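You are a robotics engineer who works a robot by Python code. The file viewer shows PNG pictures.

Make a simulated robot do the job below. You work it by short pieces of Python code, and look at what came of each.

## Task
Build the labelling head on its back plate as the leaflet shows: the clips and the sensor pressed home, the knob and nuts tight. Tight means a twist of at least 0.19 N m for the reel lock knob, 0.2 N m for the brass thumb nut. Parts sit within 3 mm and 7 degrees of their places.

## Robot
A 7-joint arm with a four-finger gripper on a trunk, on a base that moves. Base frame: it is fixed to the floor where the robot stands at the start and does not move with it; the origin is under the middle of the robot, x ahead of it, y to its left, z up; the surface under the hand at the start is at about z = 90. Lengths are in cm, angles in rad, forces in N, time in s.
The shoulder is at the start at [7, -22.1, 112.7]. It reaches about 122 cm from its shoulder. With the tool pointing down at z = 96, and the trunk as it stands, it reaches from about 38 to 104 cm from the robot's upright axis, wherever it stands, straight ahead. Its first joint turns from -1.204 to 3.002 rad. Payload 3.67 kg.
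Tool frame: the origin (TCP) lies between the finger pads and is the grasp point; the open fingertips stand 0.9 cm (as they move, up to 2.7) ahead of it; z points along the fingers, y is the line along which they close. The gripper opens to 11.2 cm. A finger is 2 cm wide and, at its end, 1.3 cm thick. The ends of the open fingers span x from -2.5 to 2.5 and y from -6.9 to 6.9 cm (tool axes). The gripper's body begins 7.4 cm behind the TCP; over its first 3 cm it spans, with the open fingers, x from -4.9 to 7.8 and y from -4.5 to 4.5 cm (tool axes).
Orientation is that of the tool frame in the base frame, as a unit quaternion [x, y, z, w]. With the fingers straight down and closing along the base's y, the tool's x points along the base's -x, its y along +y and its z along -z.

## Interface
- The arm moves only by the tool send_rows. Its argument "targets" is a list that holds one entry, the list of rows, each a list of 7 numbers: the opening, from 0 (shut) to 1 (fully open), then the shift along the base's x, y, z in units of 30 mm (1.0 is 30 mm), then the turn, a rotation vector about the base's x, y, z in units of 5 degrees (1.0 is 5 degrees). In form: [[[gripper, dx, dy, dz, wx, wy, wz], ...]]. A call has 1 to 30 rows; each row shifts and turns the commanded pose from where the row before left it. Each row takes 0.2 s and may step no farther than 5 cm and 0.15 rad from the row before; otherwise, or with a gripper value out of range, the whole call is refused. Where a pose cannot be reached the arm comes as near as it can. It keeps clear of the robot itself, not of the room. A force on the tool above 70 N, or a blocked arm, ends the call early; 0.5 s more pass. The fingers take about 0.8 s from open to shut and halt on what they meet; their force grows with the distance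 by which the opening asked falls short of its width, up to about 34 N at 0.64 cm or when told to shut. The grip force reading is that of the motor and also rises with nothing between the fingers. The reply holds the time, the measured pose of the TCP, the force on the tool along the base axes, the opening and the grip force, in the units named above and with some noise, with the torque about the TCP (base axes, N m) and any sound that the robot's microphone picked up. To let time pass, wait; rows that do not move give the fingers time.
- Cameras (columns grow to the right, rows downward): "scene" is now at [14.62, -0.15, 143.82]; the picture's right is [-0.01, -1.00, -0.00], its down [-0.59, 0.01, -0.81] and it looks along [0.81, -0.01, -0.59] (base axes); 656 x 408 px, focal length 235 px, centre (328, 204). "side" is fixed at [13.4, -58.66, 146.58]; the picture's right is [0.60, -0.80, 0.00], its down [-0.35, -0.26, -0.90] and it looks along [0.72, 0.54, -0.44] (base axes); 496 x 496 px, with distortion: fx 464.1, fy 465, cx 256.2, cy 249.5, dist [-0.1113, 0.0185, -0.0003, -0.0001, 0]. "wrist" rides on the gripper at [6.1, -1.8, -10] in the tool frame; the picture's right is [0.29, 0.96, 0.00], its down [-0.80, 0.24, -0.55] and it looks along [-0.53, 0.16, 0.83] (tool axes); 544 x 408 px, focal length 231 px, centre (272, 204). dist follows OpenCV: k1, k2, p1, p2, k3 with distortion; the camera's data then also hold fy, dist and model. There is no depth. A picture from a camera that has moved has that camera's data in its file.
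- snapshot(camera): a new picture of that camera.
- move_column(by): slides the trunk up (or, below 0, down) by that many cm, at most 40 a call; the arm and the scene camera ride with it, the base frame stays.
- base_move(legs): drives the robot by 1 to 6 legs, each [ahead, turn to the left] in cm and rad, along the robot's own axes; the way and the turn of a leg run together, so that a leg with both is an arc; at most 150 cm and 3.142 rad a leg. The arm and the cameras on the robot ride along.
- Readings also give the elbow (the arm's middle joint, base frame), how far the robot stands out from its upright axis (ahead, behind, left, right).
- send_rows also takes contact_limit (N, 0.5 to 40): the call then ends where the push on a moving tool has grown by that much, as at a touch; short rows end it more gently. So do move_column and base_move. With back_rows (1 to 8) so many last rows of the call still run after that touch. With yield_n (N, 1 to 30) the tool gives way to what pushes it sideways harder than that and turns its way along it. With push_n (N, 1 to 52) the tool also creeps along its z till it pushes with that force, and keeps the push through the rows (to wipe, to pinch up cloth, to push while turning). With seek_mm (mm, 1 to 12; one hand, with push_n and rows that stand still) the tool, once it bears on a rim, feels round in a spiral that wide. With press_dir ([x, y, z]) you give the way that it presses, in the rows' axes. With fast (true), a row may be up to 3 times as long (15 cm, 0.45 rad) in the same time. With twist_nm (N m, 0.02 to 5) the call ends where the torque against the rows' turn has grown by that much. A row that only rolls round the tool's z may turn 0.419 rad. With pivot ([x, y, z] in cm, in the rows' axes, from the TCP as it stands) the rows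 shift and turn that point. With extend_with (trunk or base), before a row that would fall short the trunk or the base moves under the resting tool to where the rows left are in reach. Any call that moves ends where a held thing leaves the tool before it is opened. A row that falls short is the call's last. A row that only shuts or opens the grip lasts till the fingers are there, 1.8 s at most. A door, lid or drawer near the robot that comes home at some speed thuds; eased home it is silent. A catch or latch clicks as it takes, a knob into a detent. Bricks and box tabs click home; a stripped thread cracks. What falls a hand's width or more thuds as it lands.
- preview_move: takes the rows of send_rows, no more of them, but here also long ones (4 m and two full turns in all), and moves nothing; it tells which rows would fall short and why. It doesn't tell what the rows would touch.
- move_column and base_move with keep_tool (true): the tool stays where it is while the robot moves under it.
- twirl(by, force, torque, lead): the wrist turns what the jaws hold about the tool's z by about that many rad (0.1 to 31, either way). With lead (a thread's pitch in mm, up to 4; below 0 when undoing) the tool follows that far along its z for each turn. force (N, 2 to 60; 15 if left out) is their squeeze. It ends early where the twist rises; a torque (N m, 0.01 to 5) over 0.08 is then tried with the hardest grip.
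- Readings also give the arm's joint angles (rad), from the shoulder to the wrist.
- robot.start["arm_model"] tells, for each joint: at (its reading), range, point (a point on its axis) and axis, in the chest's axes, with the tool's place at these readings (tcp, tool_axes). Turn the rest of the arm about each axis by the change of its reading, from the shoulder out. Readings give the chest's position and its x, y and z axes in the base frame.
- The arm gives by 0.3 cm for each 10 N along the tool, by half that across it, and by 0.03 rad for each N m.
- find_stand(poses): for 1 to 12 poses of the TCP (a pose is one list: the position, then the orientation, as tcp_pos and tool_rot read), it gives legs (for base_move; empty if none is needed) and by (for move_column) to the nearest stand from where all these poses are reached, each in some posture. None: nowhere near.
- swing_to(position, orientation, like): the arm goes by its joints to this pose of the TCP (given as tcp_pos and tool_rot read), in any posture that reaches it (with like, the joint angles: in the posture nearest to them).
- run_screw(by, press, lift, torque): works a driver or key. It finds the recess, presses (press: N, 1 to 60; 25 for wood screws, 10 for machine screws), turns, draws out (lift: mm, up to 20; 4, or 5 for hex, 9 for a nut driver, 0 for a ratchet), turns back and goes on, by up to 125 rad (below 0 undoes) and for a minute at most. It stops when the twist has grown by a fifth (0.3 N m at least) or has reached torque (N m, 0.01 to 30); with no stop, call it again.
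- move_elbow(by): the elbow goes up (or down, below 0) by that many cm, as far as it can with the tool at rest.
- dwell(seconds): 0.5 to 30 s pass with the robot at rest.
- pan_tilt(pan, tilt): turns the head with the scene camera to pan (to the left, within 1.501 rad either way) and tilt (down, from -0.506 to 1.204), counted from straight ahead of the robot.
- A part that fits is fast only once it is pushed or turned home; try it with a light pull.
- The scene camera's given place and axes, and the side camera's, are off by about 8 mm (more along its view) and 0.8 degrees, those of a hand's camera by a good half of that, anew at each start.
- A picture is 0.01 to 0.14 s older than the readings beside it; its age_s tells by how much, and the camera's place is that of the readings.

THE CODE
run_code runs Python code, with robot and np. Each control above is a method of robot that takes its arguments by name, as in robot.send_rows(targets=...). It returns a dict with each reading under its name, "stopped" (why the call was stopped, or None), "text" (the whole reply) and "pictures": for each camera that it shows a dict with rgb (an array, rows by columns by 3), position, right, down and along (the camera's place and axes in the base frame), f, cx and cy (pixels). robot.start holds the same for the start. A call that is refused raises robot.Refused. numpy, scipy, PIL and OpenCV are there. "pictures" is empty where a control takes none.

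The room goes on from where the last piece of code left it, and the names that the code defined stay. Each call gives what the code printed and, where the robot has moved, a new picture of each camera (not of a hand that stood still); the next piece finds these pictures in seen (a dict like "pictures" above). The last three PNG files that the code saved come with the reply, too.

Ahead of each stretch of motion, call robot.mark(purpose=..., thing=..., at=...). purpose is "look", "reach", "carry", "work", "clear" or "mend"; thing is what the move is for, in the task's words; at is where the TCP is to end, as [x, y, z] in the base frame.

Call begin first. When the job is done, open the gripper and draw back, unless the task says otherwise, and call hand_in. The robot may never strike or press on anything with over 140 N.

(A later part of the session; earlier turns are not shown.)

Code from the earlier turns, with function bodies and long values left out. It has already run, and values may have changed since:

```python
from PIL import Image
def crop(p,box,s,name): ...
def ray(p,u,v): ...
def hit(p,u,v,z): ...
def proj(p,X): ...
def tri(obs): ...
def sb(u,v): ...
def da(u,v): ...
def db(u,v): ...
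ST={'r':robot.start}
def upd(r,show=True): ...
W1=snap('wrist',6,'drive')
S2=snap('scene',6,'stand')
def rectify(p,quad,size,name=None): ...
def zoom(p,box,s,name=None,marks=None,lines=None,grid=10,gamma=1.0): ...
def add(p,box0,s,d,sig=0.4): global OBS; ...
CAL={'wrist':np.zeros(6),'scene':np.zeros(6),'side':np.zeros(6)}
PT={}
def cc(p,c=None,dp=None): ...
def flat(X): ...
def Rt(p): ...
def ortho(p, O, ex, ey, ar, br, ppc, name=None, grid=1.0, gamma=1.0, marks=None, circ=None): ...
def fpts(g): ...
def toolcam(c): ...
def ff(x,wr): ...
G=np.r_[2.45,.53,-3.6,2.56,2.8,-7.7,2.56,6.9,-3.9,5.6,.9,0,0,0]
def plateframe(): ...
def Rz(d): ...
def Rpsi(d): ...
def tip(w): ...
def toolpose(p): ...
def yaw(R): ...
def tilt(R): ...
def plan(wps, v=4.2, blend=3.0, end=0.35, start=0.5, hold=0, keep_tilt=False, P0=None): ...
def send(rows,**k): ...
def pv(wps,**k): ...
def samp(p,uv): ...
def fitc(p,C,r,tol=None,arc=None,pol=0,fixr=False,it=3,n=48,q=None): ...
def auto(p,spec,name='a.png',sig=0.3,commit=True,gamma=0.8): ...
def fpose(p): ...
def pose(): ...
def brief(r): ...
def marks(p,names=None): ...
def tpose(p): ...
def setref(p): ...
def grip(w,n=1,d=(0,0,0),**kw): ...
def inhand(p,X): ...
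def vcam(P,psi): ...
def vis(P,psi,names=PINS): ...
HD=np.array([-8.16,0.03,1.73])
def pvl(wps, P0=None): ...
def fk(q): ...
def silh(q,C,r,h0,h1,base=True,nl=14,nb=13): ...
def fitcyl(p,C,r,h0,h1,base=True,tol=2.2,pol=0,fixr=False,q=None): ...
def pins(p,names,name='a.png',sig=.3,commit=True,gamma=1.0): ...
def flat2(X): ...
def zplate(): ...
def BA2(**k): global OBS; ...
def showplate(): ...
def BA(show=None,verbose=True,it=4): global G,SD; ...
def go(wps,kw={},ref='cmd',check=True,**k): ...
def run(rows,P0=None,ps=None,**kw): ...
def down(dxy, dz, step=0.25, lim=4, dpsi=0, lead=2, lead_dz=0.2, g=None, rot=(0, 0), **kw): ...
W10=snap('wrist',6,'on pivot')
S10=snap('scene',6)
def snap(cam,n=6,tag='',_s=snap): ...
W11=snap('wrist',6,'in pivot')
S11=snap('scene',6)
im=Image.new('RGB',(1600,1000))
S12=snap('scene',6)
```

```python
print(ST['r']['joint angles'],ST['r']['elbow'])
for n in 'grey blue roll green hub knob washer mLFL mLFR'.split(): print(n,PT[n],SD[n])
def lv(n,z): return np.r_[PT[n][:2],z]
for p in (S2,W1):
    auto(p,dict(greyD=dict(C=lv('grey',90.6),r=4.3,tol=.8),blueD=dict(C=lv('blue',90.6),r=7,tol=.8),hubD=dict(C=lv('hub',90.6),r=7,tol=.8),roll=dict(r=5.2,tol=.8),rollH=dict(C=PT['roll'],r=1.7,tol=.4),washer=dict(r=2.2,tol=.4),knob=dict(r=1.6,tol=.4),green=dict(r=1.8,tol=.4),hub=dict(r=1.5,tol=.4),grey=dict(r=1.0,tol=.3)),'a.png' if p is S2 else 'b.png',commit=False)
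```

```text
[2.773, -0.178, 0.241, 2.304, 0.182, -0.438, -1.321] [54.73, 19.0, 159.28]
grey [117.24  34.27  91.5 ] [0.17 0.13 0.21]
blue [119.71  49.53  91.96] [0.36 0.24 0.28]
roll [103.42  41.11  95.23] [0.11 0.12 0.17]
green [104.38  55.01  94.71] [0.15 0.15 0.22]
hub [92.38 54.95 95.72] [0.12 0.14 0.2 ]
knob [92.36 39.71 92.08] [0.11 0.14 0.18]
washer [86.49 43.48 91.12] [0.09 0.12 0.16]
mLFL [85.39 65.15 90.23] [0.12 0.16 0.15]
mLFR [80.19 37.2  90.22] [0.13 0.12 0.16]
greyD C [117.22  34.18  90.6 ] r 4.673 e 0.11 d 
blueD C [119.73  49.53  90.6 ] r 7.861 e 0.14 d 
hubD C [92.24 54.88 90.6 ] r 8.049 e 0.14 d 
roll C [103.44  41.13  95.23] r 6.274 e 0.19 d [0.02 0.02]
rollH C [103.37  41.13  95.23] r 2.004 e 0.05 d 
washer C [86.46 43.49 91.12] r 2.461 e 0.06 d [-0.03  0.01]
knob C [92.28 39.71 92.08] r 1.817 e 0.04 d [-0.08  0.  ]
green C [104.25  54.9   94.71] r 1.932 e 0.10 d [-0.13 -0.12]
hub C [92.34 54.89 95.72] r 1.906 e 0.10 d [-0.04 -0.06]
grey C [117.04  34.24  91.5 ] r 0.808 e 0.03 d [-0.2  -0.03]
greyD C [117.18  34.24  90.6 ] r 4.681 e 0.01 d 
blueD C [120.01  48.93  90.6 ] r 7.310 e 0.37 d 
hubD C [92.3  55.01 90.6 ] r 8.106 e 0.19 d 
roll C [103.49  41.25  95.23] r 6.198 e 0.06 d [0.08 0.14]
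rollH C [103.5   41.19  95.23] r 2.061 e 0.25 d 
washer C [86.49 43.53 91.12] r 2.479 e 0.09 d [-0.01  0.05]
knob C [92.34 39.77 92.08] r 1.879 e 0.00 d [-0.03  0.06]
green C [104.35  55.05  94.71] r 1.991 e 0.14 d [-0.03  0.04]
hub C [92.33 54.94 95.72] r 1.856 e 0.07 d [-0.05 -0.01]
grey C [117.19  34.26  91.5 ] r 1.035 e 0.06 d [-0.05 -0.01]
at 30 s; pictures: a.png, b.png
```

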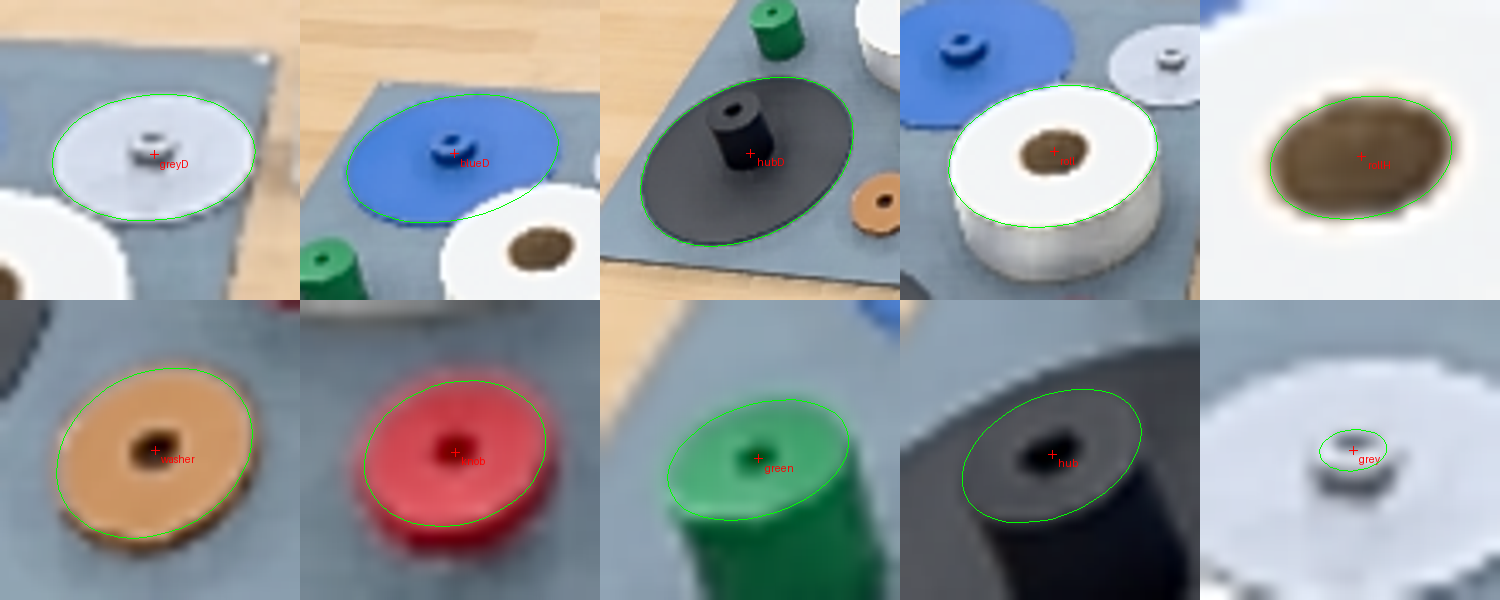

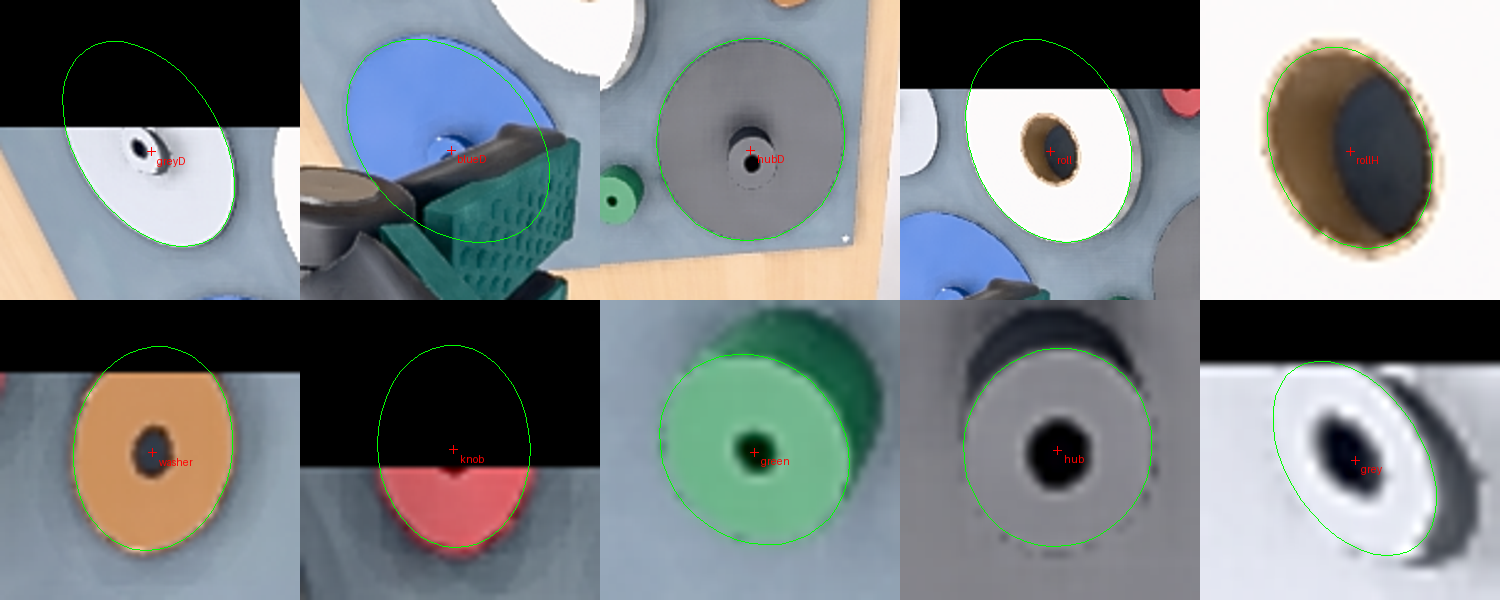

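```python
robot.mark(purpose='clear',thing='dancer arm',at=[78.7,21.1,104])
r=grip(3.6)
ST['cmd']=(pose()[0]+[0,0,-.05],Rpsi(78.7))
c=ST['cmd'][0];g=PT['grey']
robot.mark(purpose='reach',thing='grey rewind flange',at=[117.2,34.25,93.4])
r=go([([c[0],c[1],105.5],78.7,4.5),([100,29,107],35,6),([g[0]-.1,g[1],103],5,4.5),([g[0]-.05,g[1],99],5,4.5)],blend=[3,6,2],hold=1)
print(r['joint angles'],r['elbow'])
W13=snap('wrist',6,'pre grey'); zoom(W13,(0,0,544,310),2.8,'a.png',marks=marks(W13),grid=20)
S13=snap('scene',6);zoom(S13,(300,230,400,310),12,'b.png')
```

```text
t30.9 P [78.69 21.08 94.93] psi 78.55 tilt [0.07 0.04] F [-0.5, 0.9, 2.8] T [0.0, 0.1, 0.01] w 3.58 gf 0.1 j7 -1.32 | stop: None ['mean force: [-0.3, 0.47, 2.53]']
   cmd [78.78 21.11 94.87] meas-cmd [-0.09 -0.03  0.06]
t34.4 P [116.92  34.22  99.13] psi 5.08 tilt [ 0.1  -0.04] F [0.0, -0.6, 0.1] T [0.02, 0.01, 0.0] w 4.56 gf 0.0 j7 0.21 | stop: None []
   cmd [117.19  34.27  99.  ] meas-cmd [-0.27 -0.05  0.13]
[2.236, -0.253, 0.241, 1.136, -0.042, -1.075, 0.211] [74.97, 21.54, 141.03]
at 34 s; pictures: scene, wrist, side, a.png, b.png
```

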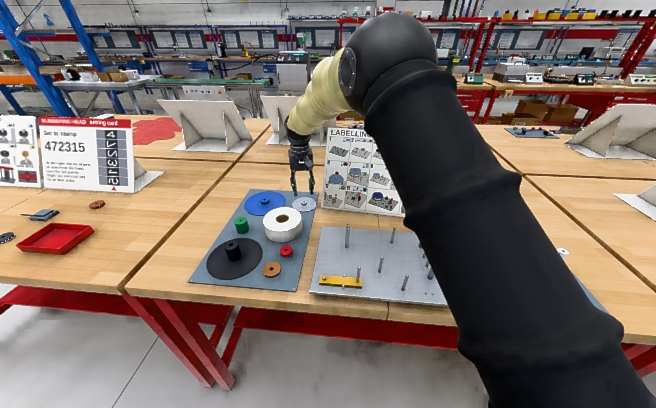

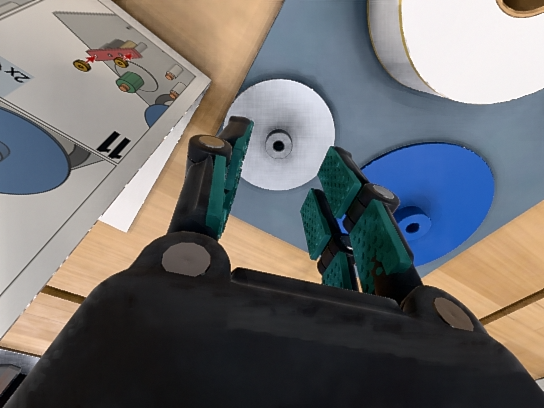

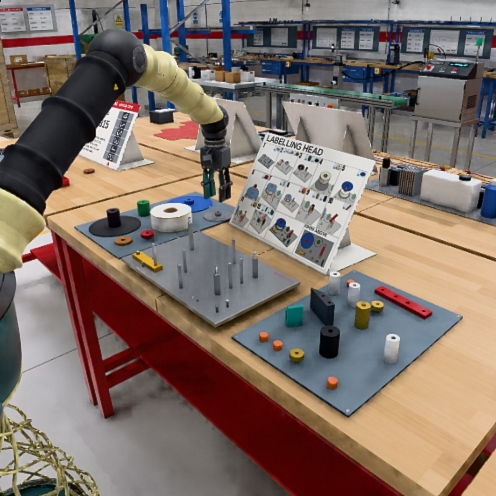

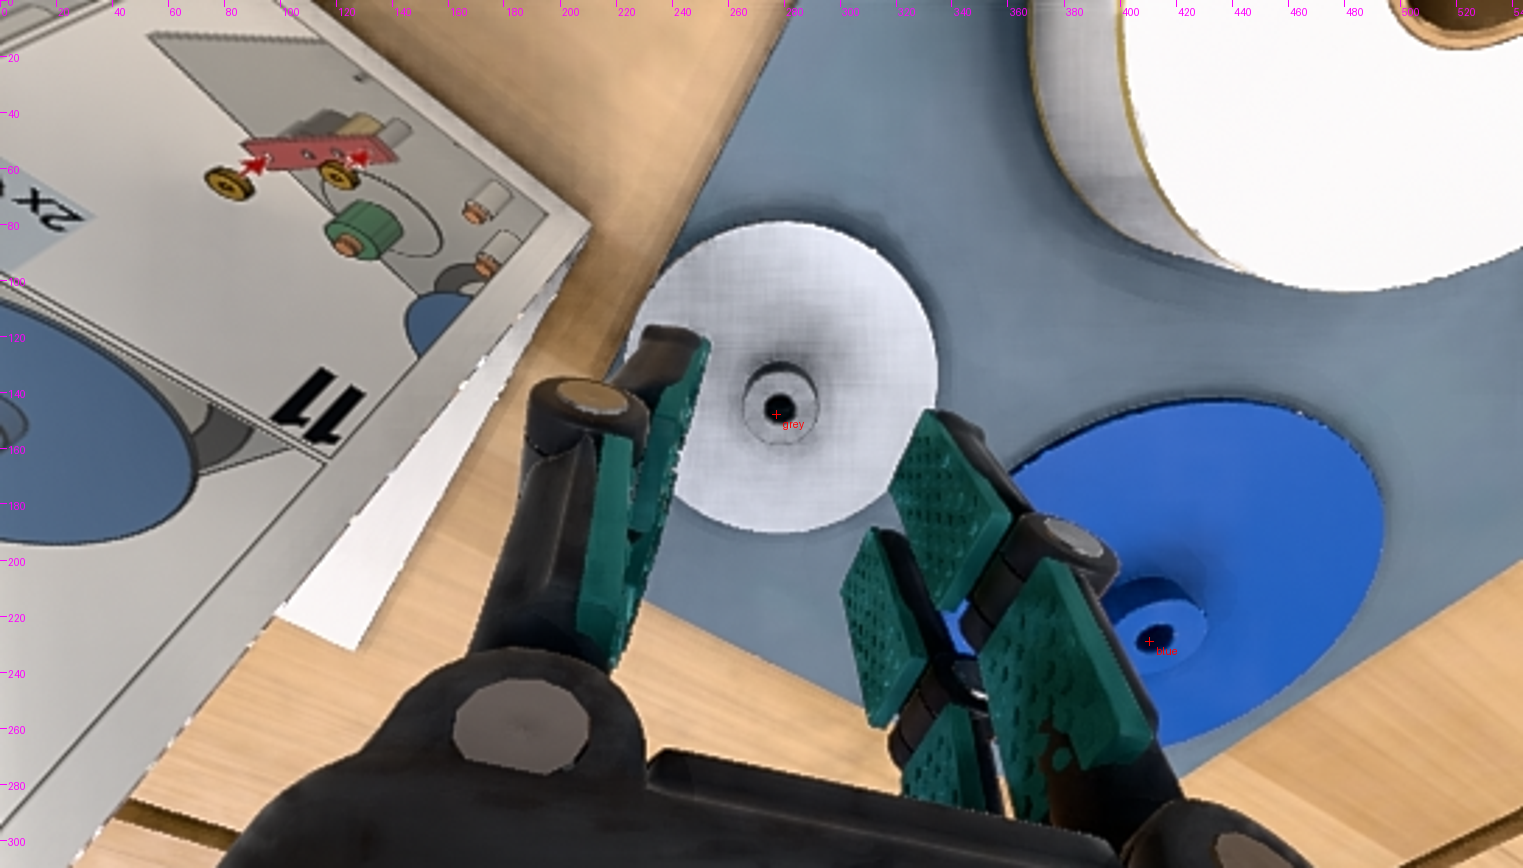

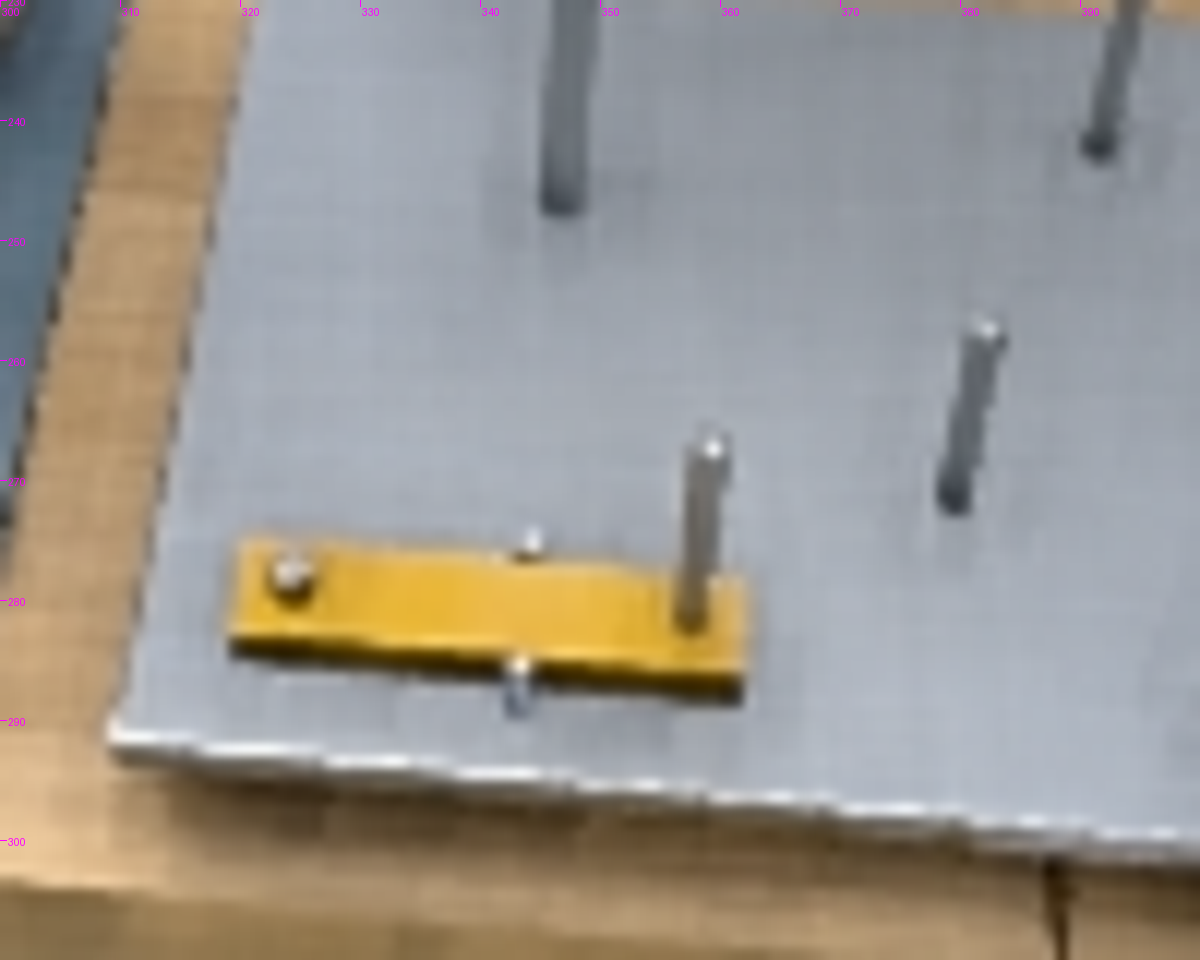

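```python
ZM=90.3
def tipz(w): return tip(w)+0.15
o=auto(W13,dict(grey=dict(r=.43,pol=1,tol=.25),blue=dict(r=.62,pol=1,tol=.3)),'a.png',sig=.2)
auto(W13,dict(roll=dict(r=6.2,arc=(-60,30),fixr=True,pol=-1,sig=.6)),'b.png')
BA(show=W13['id'])
for n in 'grey blue roll'.split(): print(n,PT[n],SD[n])
o=auto(W13,dict(grey=dict(r=1.05,tol=.15),greyD=dict(C=lv('grey',90.6),r=4.7,tol=.3,arc=(60,230)),greyD2=dict(C=lv('grey',90.6),r=4.7,tol=.3,arc=(-30,30),fixr=True),blue=dict(r=1.5,tol=.3,arc=(60,250)),blueD=dict(C=lv('blue',90.6),r=7.9,tol=.4,arc=(70,250))),'b.png',commit=False)
print(tpose(W13)[0],W13['tcp'])
print(fitcyl(W13,lv('grey',90.6),1.05,0.05,.5))
zoom(W13,(240,110,320,180),14,'c.png')
```

```text
grey C [117.05  34.3   91.5 ] r 0.450 e 0.09 d [-0.19  0.03]
blue C [119.53  49.63  91.96] r 0.641 e 0.10 d [-0.18  0.1 ]
roll C [103.39  41.17  95.23] r 6.200 e 0.11 d [-0.03  0.06]
wrist [-0.42  0.22 -0.43] [-0.07 -0.12 -0.45] delta [0.01 0.04 0.15] last step 0.000
26 wrist pre grey n 3 rms 0.06 dp [ 0.04 -0.03  0.02] [-0.01 -0.01  0.01] []
grey [117.1   34.28  91.53] [0.12 0.09 0.2 ]
blue [119.53  49.52  92.06] [0.14 0.18 0.21]
roll [103.42  41.16  95.21] [0.08 0.09 0.16]
grey C [117.12  34.33  91.53] r 1.105 e 0.15 d [0.01 0.05]
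greyD C [117.07  34.28  90.6 ] r 4.668 e 0.06 d 
greyD2 C [117.05  34.26  90.6 ] r 4.700 e 0.07 d 
blue C [119.51  49.52  92.06] r 1.658 e 0.13 d [-0.02  0.  ]
blueD C [119.52  49.58  90.6 ] r 7.948 e 0.12 d 
[116.97  34.2   99.15] [117.22  34.1   99.26]
(array([116.95,  34.22,  90.6 ]), np.float64(0.9483766623908154), np.float64(0.07552222276133852))
at 34 s; pictures: a.png, b.png, c.png
```

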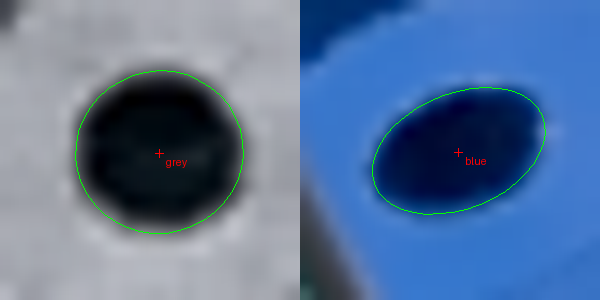

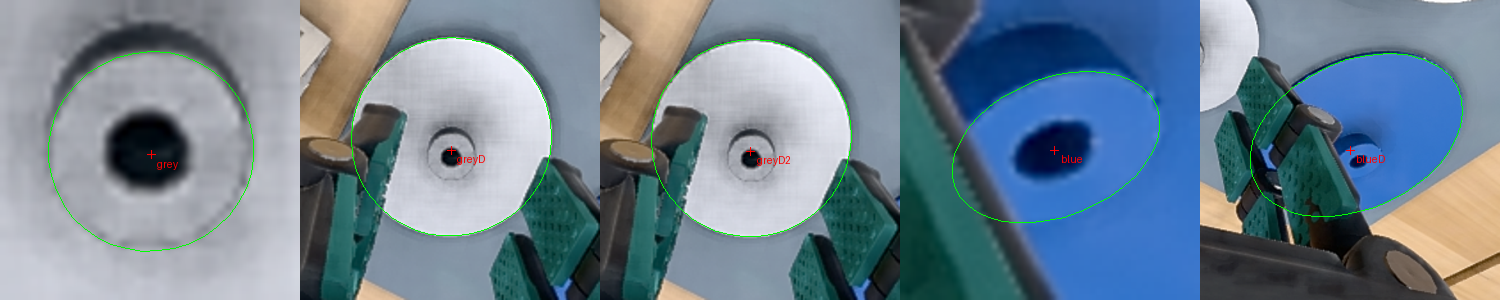

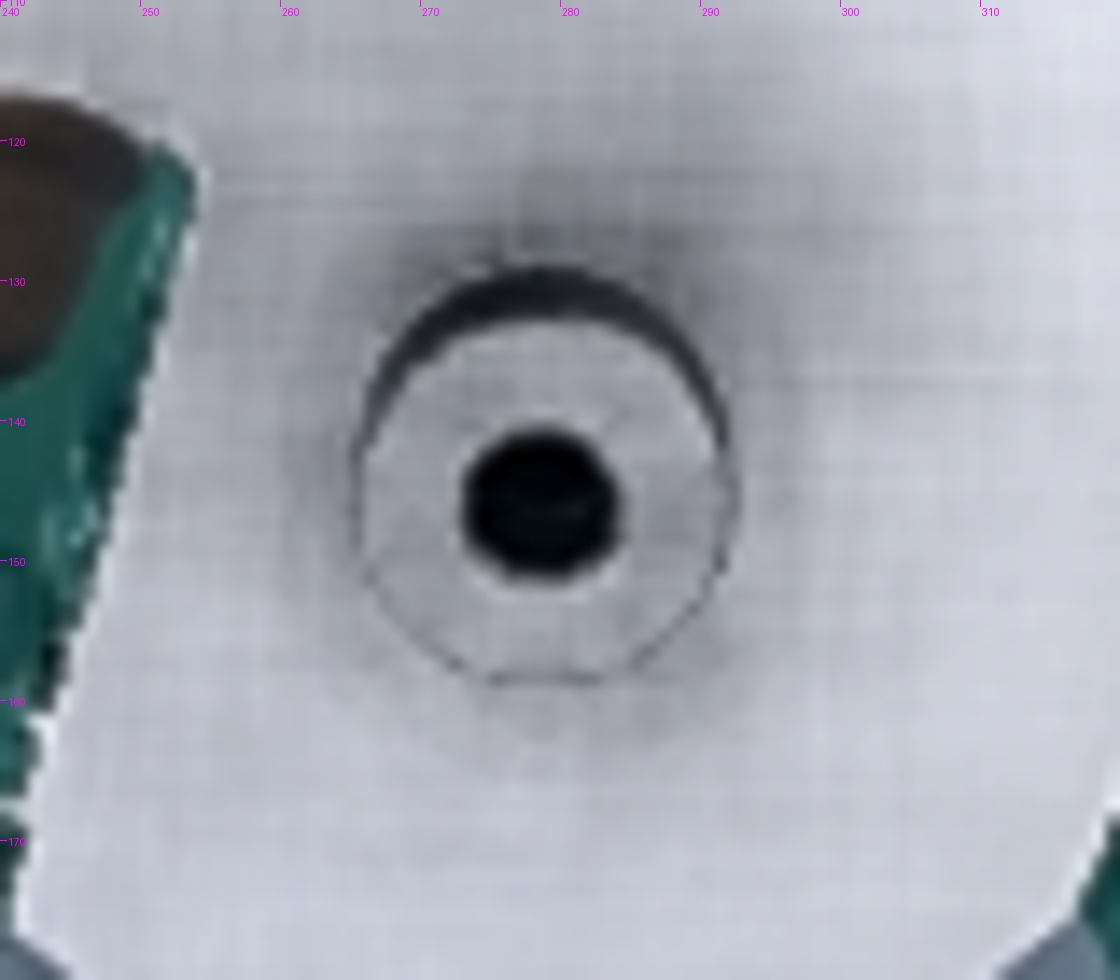

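```python
def pick(p,C,z,psi,w,lim=6,force=0,fast_to=1.2):
    setref(p)
    c=ST['cmd'][0]; wps=[]
    if c[2]-z>fast_to+1: 
        r=go([([C[0],C[1],max(z+fast_to+.8,c[2]-1.5)],psi,w),([C[0],C[1],z],psi,w)],v=2.2,blend=.6,end=0.22,check=True)
    else: r=go([([C[0],C[1],z],psi,w)],v=.5,kw=dict(contact_limit=lim))
    return r
r=pick(W13,PT['grey'],93.65,5,3.2)
r=grip(0,n=2)
W14=snap('wrist',6,'grey held'); zoom(W14,(100,0,544,310),3.4,'a.png',marks=marks(W14),grid=20)
```

```text
t35.9 P [117.28  34.39  93.63] psi 5.05 tilt [ 0.05 -0.06] F [0.2, -0.4, 0.2] T [0.03, 0.0, 0.05] w 3.15 gf 0.1 j7 0.26 | stop: None []
   cmd [117.1   34.28  93.65] meas-cmd [ 0.18  0.11 -0.02]
t36.6 P [117.24  34.31  93.68] psi 4.95 tilt [-0.05  0.03] F [-0.6, 0.4, -0.8] T [0.07, 0.01, -0.01] w 1.87 gf 33.8 j7 0.26 | stop: None ['mean force: [-0.14, 0.09, 0.47]']
   cmd [117.1   34.28  93.65] meas-cmd [0.13 0.03 0.03]
at 37 s; pictures: scene, wrist, side, a.png
```

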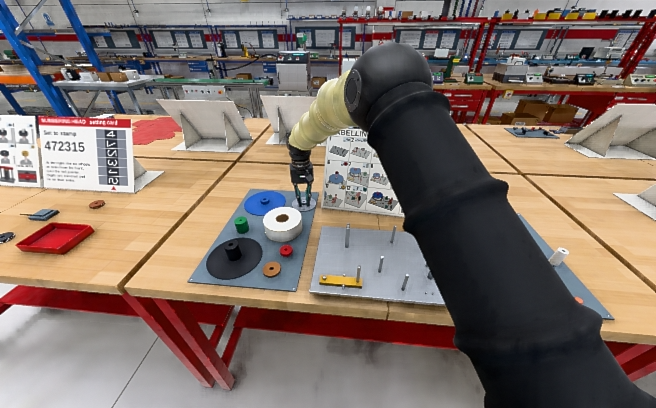

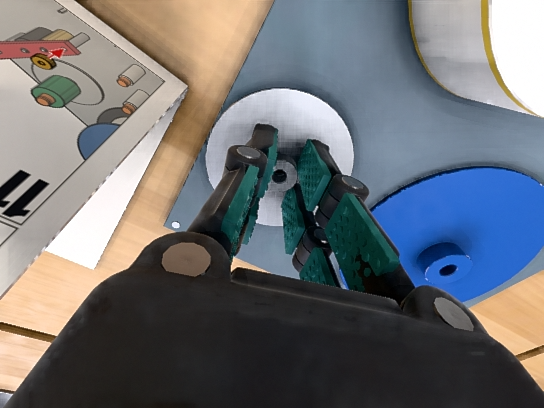

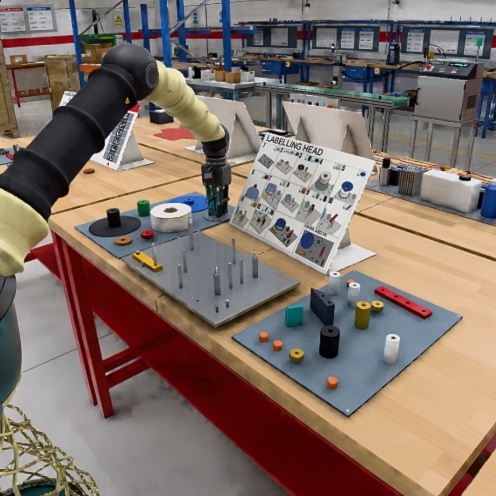

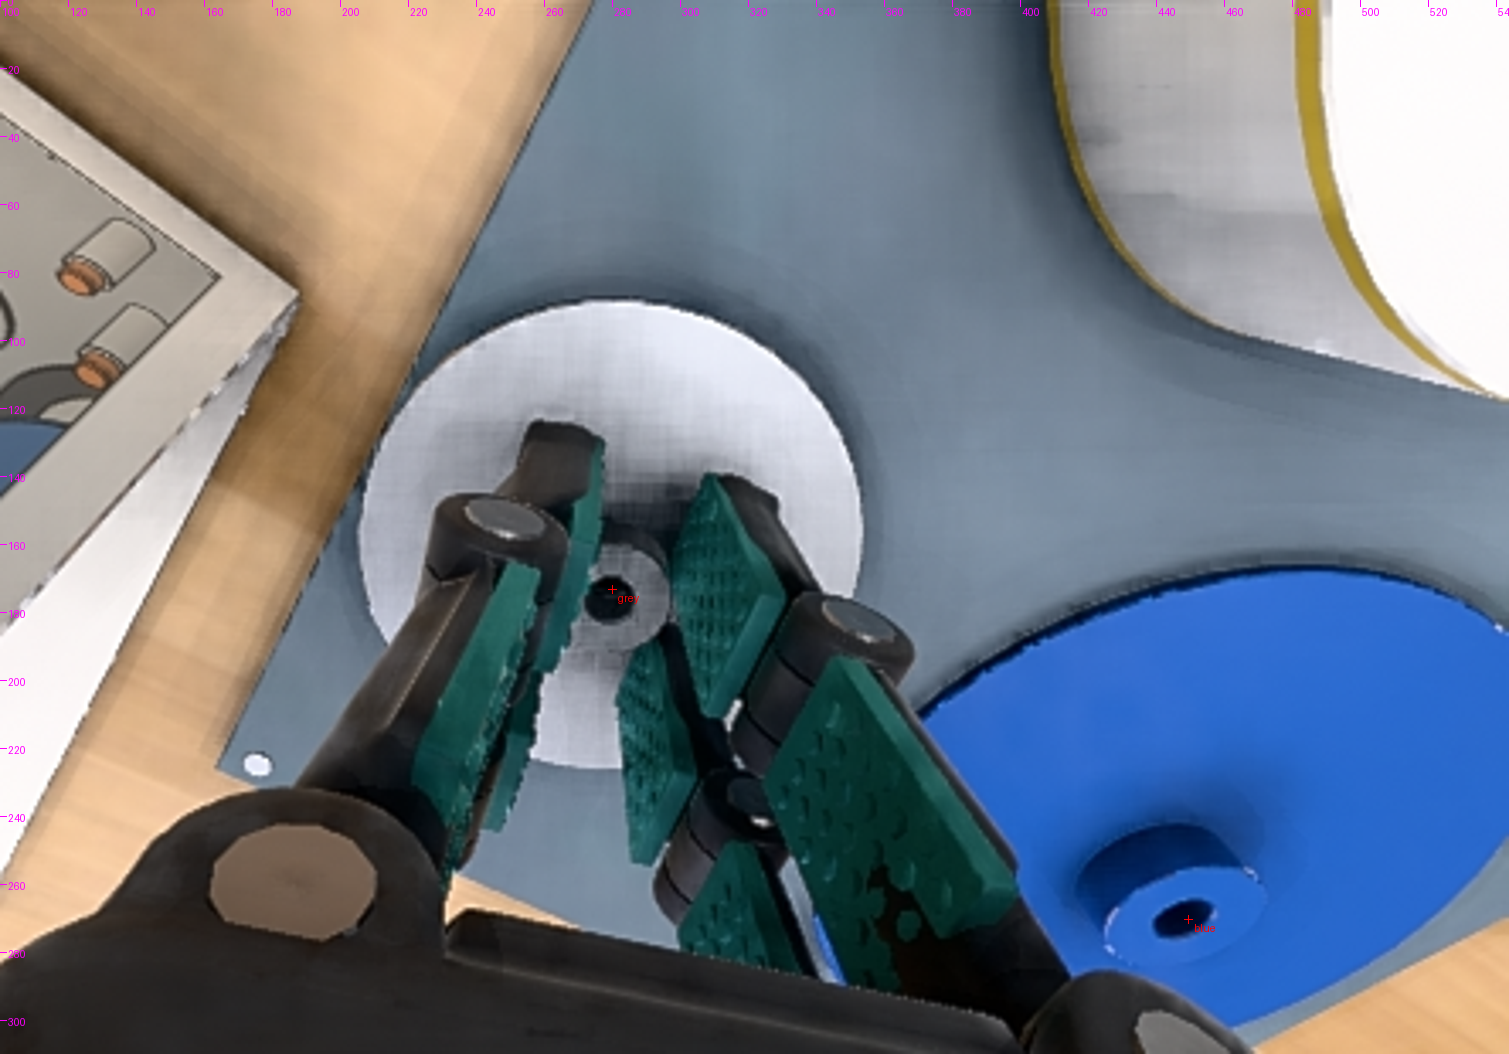

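```python
def held(p,z,r,name='h.png',C0=(0,0),**k):
    # hole centre in the finger frame; z = its depth along the tool
    q=toolcam(CAL['wrist']); F=np.diag([-1.,1,-1])   # flip to a z-up frame
    q2=dict(q);q2['position']=F@(q['position']-G[11:])
    for a in ('right','down','along'): q2[a]=F@q[a]
    C,rr,e,_=fitc(p,F@np.r_[C0,z],r,q=q2,**k)
    th=np.linspace(0,6.284,40);L=proj(q2,C+rr*np.c_[np.cos(th),np.sin(th),0*th]);u=proj(q2,C)[0];h=int(max(np.abs(L-u).max()*1.4+3,14))
    if name: zoom(p,(int(u[0])-h,int(u[1])-h,int(u[0])+h,int(u[1])+h),250/h,name,marks=[tuple(u)],lines=[L],grid=0,gamma=.7)
    print('held',F@C,'r %.3f e %.2f'%(rr,e)); return F@C
auto(W14,dict(blue=dict(r=.64,pol=1,tol=.3)),'a.png',sig=.2); add(W14,(100,0),3.4,dict(mLBR=(258,765)),.4); BA(show=W14['id'])
P,R=tpose(W14);print(P)
Hg=held(W14,P[2]-PT['grey'][2],.45,pol=1); held(W14,P[2]-90.65,4.67,name='b.png',arc=(80,280))
CH=ST['cmd'][0]; ST['cmd']=(np.r_[P[:2]+[.03,.02],CH[2]],ST['cmd'][1])
T=PT['rew']
robot.mark(purpose='carry',thing='grey rewind flange',at=[T[0],T[1],95.5])
r=go([([115.5,34.8,105],6,0),([100,17,106.5],10,0),([T[0],T[1],106],12,0),([T[0],T[1],102.6],12,0)],blend=[4,6,1.5],end=.18,hold=1)
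W15=snap('wrist',6,'over rew'); zoom(W15,(0,0,544,310),2.8,'a.png',marks=marks(W15),grid=20)
```

```text
blue C [119.56  49.39  92.06] r 0.609 e 0.20 d [ 0.03 -0.13]
wrist [-0.42  0.21 -0.43] [-0.07 -0.12 -0.44] delta [0.02 0.04 0.15] last step 0.000
28 wrist grey held n 2 rms 0.02 dp [-0.03  0.02  0.04] [ 0.01 -0.    0.01] []
[117.2   34.33  93.72]
held [-0.13  0.02  2.23] r 0.459 e 0.15
held [-0.04  0.02  3.07] r 4.655 e 0.07
t40.1 P [ 92.14   7.43 102.33] psi 11.90 tilt [-0.01 -0.08] F [0.6, -0.1, 0.1] T [0.0, 0.0, -0.02] w 1.87 gf 33.9 j7 -0.00 | stop: None []
   cmd [ 92.39   7.43 102.6 ] meas-cmd [-0.25 -0.01 -0.27]
at 40 s; pictures: scene, wrist, side, h.png, b.png, a.png
```

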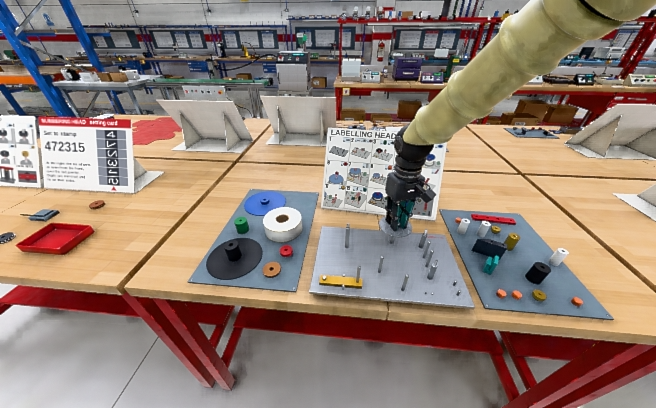

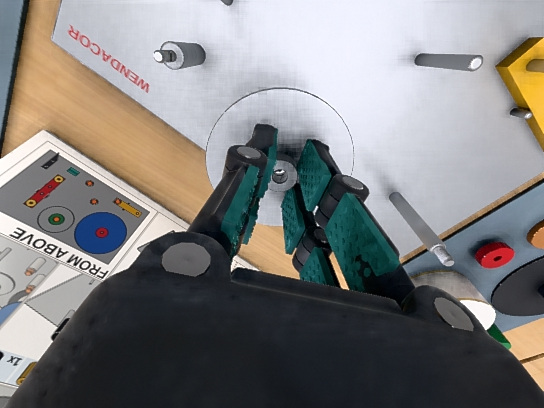

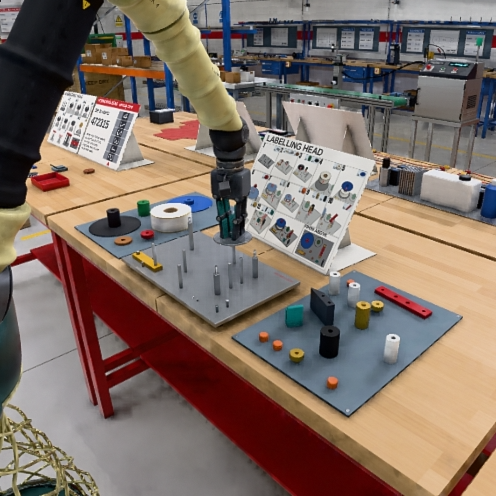

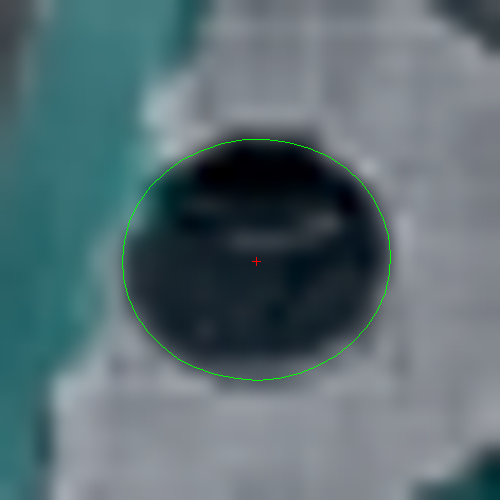

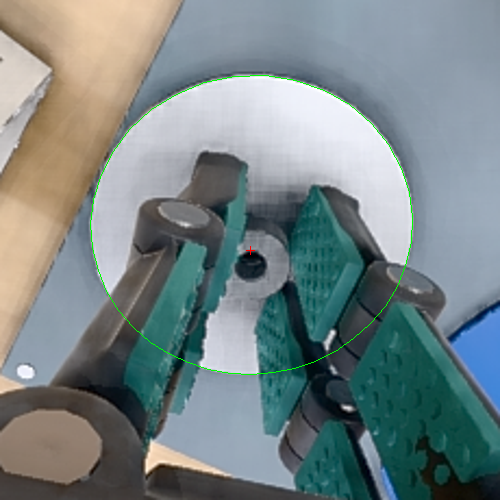

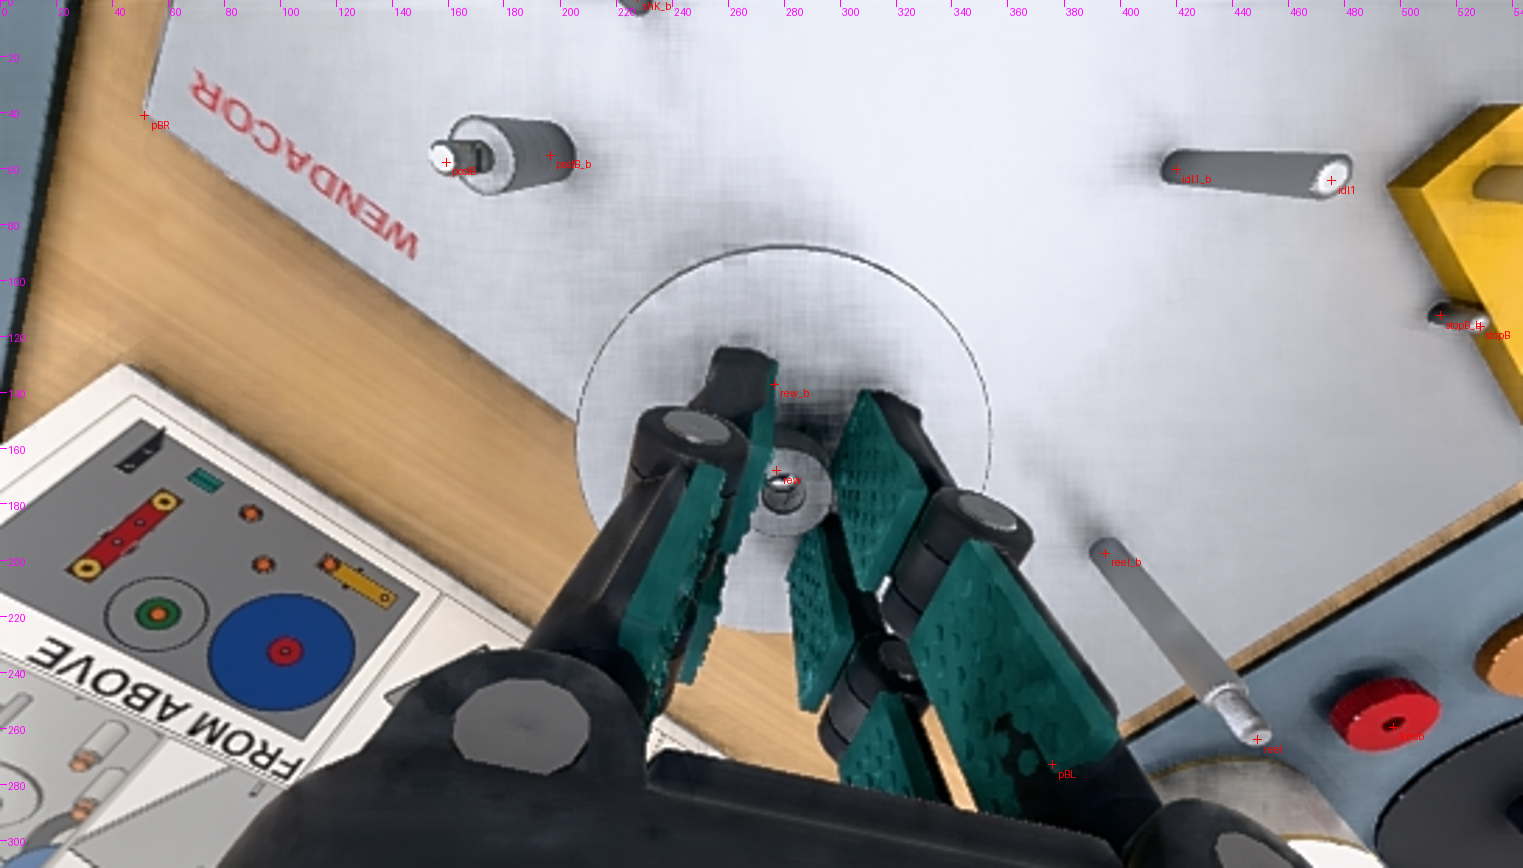

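```python
pins(W15,[('idl1',dict(tol=3)),('reel',dict(tol=3,h1=6.5)),('postB',dict(tol=3,h1=4.5))],'a.png')
auto(W15,dict(idl1=dict(r=.39,pol=1,tol=.15,arc=(20,200),fixr=True),postB=dict(r=.22,pol=-1,tol=.15),reel=dict(r=.3,pol=-1,tol=.15,sig=.6),knob=dict(r=.4,pol=1,tol=.25,sig=.5)),'b.png',sig=.4)
BA(show=W15['id'])
P,R=tpose(W15);print(P,W15['tcp'],'rew',PT['rew'],SD['rew'],'in hand',inhand(W15,PT['rew']))
held(W15,2.1,.45,name=None);held(W15,3.07,4.67,name=None,arc=(80,280))
im=rectify(W15,np.array([(307,742),(-40,548),(143,418),(420,595)])/2.8,(1440,900),'c.png')
```

```text
idl1 [81.97 13.99 92.1 ] r 0.389 e 0.11 d [-0.04 -0.06]
reel [91.81 21.33 92.1 ] r 0.581 e 0.04 d [-0.1 -0.1]
postB [89.87 -0.93 92.1 ] r 0.685 e 0.08 d [-0.06 -0.01]
idl1 C [81.98 13.99 97.89] r 0.390 e 0.07 d [-0.03 -0.05]
postB C [89.9  -0.98 98.88] r 0.199 e 0.06 d [-0.03 -0.06]
reel C [ 91.85  21.42 101.18] r 0.298 e 0.13 d [-0.06 -0.01]
knob C [92.22 39.53 92.05] r 0.447 e 0.11 d [-0.13 -0.21]
wrist [-0.41  0.21 -0.44] [-0.08 -0.12 -0.44] delta [0.02 0.04 0.16] last step 0.001
29 wrist over rew n 7 rms 0.16 dp [0.03 0.02 0.04] [ 0.02 -0.02 -0.03] []
[ 92.18   7.45 102.37] [ 92.26   7.52 102.46] rew [92.38  7.43 98.69] [0.07 0.07 0.16] in hand [-0.2  -0.06  3.68]
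held [-0.06  0.03  2.1 ] r 0.491 e 0.08
held [-0.07  0.07  3.07] r 4.687 e 0.19
at 40 s; pictures: a.png, b.png, c.png
```

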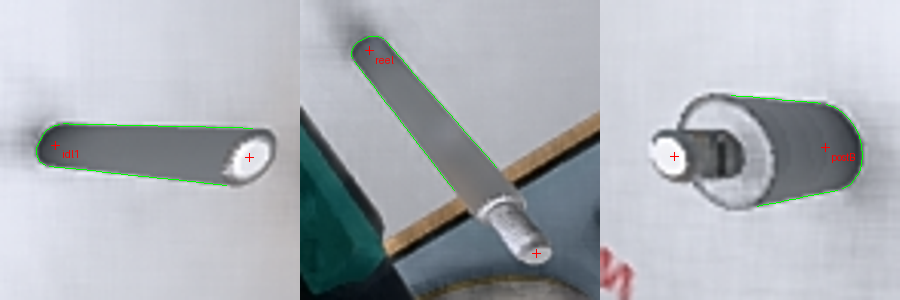

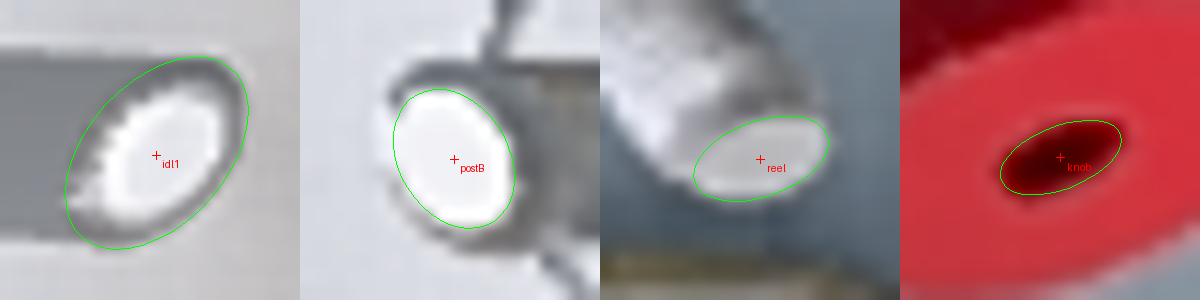

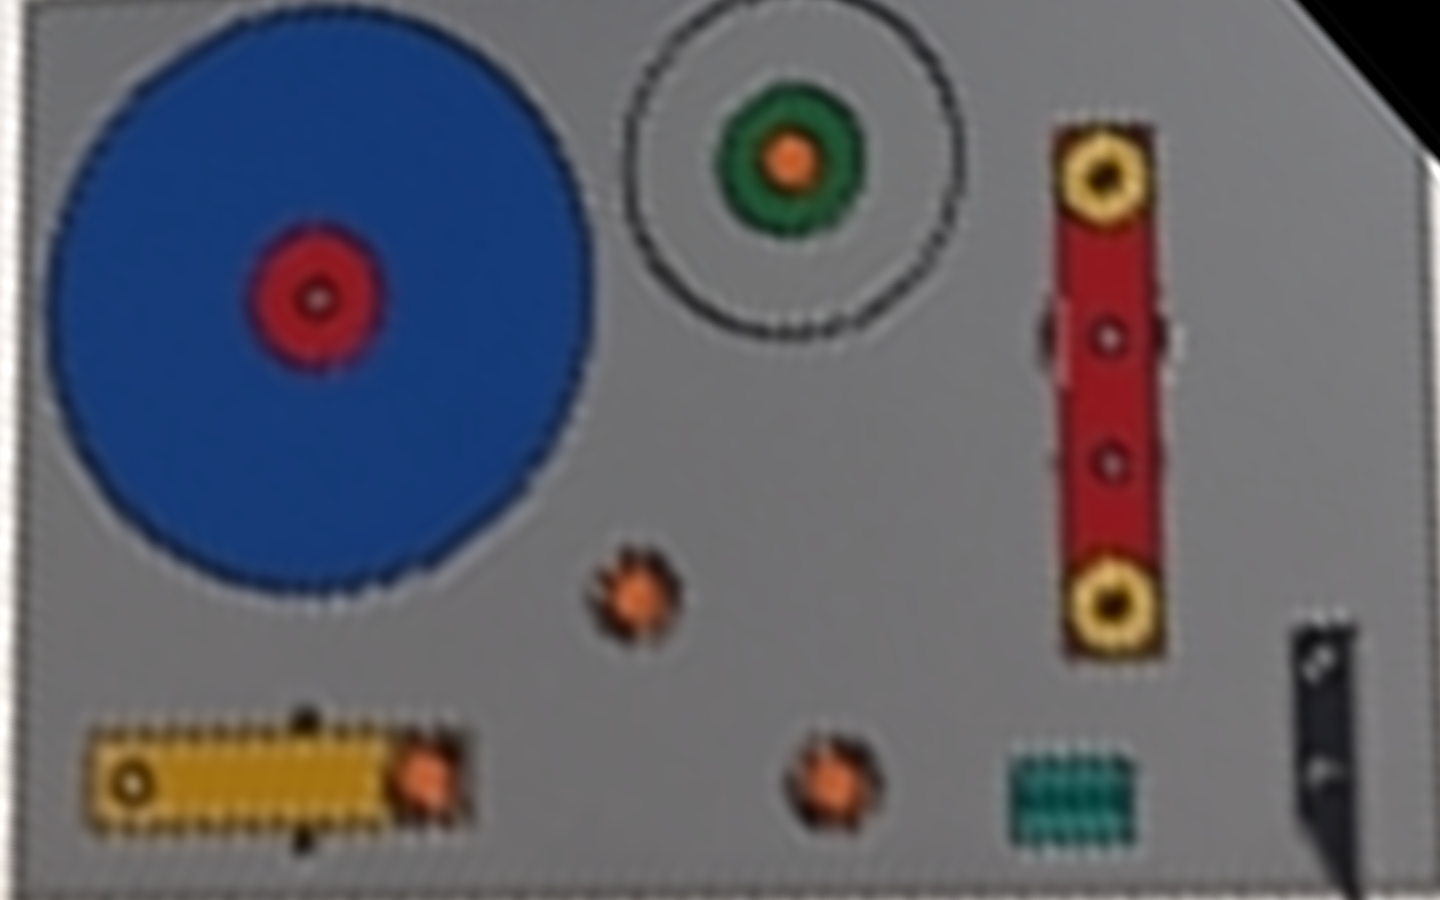

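```python
def locate(p,specs,name='a.png'):
    pins(p,specs,name); BA(show=p['id'],it=2); P,R=tpose(p); print('at',P,'psi %.2f'%yaw(R),tilt(R),'read',p['tcp']); return P,R
r=brief(robot.dwell(seconds=1.0))
W16=snap('wrist',6,'over rew 2')
P,R=locate(W16,[('idl1',dict(tol=3)),('reel',dict(tol=3,h1=6.5)),('postB',dict(tol=3,h1=4.5))])
print(inhand(W16,PT['rew']))
```

```text
t41.1 P [ 92.15   7.43 102.35] psi 11.90 tilt [-0.01 -0.07] F [0.7, 0.0, -0.7] T [-0.01, -0.03, -0.03] w 1.87 gf 34.0 j7 -0.00 | stop: None ['mean force: [0.08, 0.05, -0.62]']
idl1 [81.96 13.98 92.11] r 0.392 e 0.11 d [-0.05 -0.06]
reel [91.8  21.34 92.11] r 0.580 e 0.05 d [-0.08 -0.08]
postB [89.86 -0.93 92.11] r 0.688 e 0.10 d [-0.06 -0.01]
wrist [-0.41  0.21 -0.43] [-0.08 -0.12 -0.44] delta [0.02 0.04 0.15] last step 0.005
30 wrist over rew 2 n 3 rms 0.06 dp [0.04 0.02 0.05] [ 0.01 -0.01 -0.02] []
at [ 92.19   7.45 102.4 ] psi 11.88 [ 0.   -0.06] read [ 92.27   7.53 102.47]
[-0.18 -0.05  3.72]
at 41 s; pictures: scene, wrist, side, a.png
```

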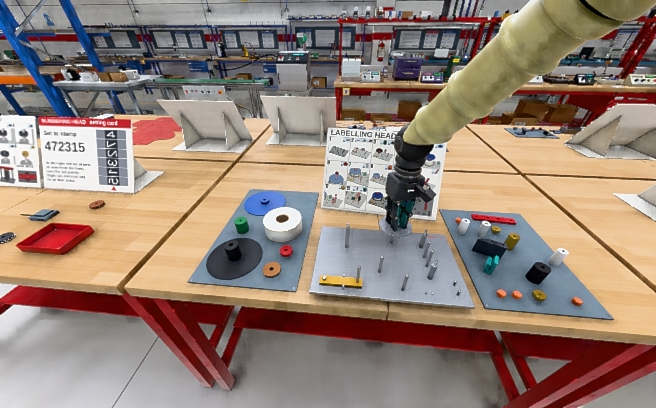

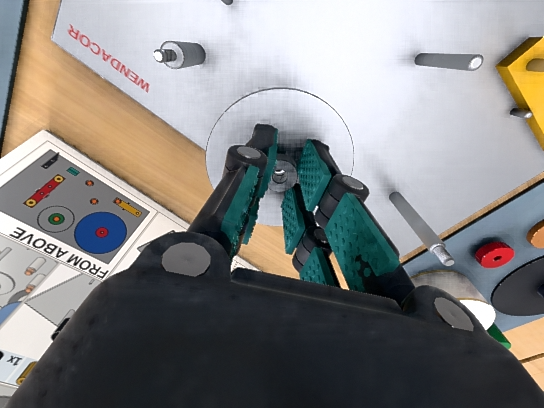

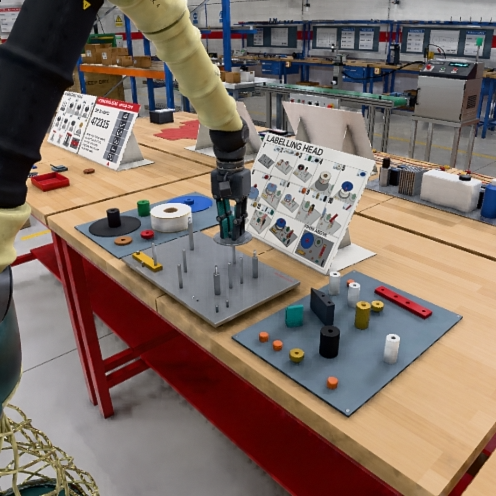

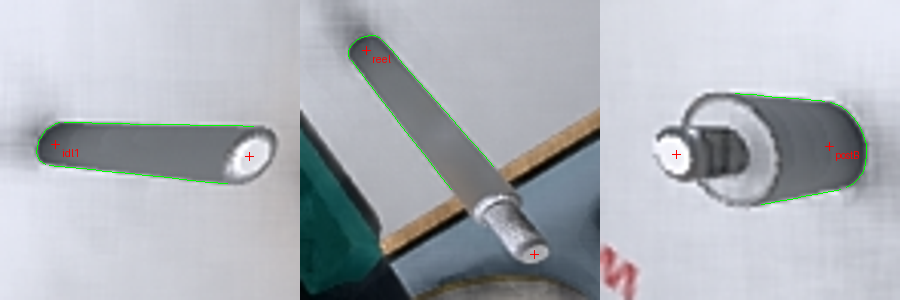

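```python
def corr(p,target,H):
    P,R=tpose(p); d=np.array(target)-(P+R@np.array(H)); print('corr',d); return d
d=corr(W16,PT['rew'],[-.05,.03,3.36])
r=down(d[:2],1.3,step=.2,lead=1,lead_dz=0.05,lim=7)
if not r['stopped']:
    c=pose()[0]; print('in')
```

```text
corr [ 0.14 -0.06 -0.36]
t43.1 P [ 92.41   7.45 101.29] psi 11.83 tilt [-0.21 -0.15] F [-5.0, -0.5, 0.1] T [-0.09, 0.08, -0.02] w 1.87 gf 33.8 j7 -0.00 | stop: None []
   cmd [ 92.53   7.38 101.3 ] meas-cmd [-0.13  0.08 -0.01]
in
at 43 s; pictures: scene, wrist, side
```

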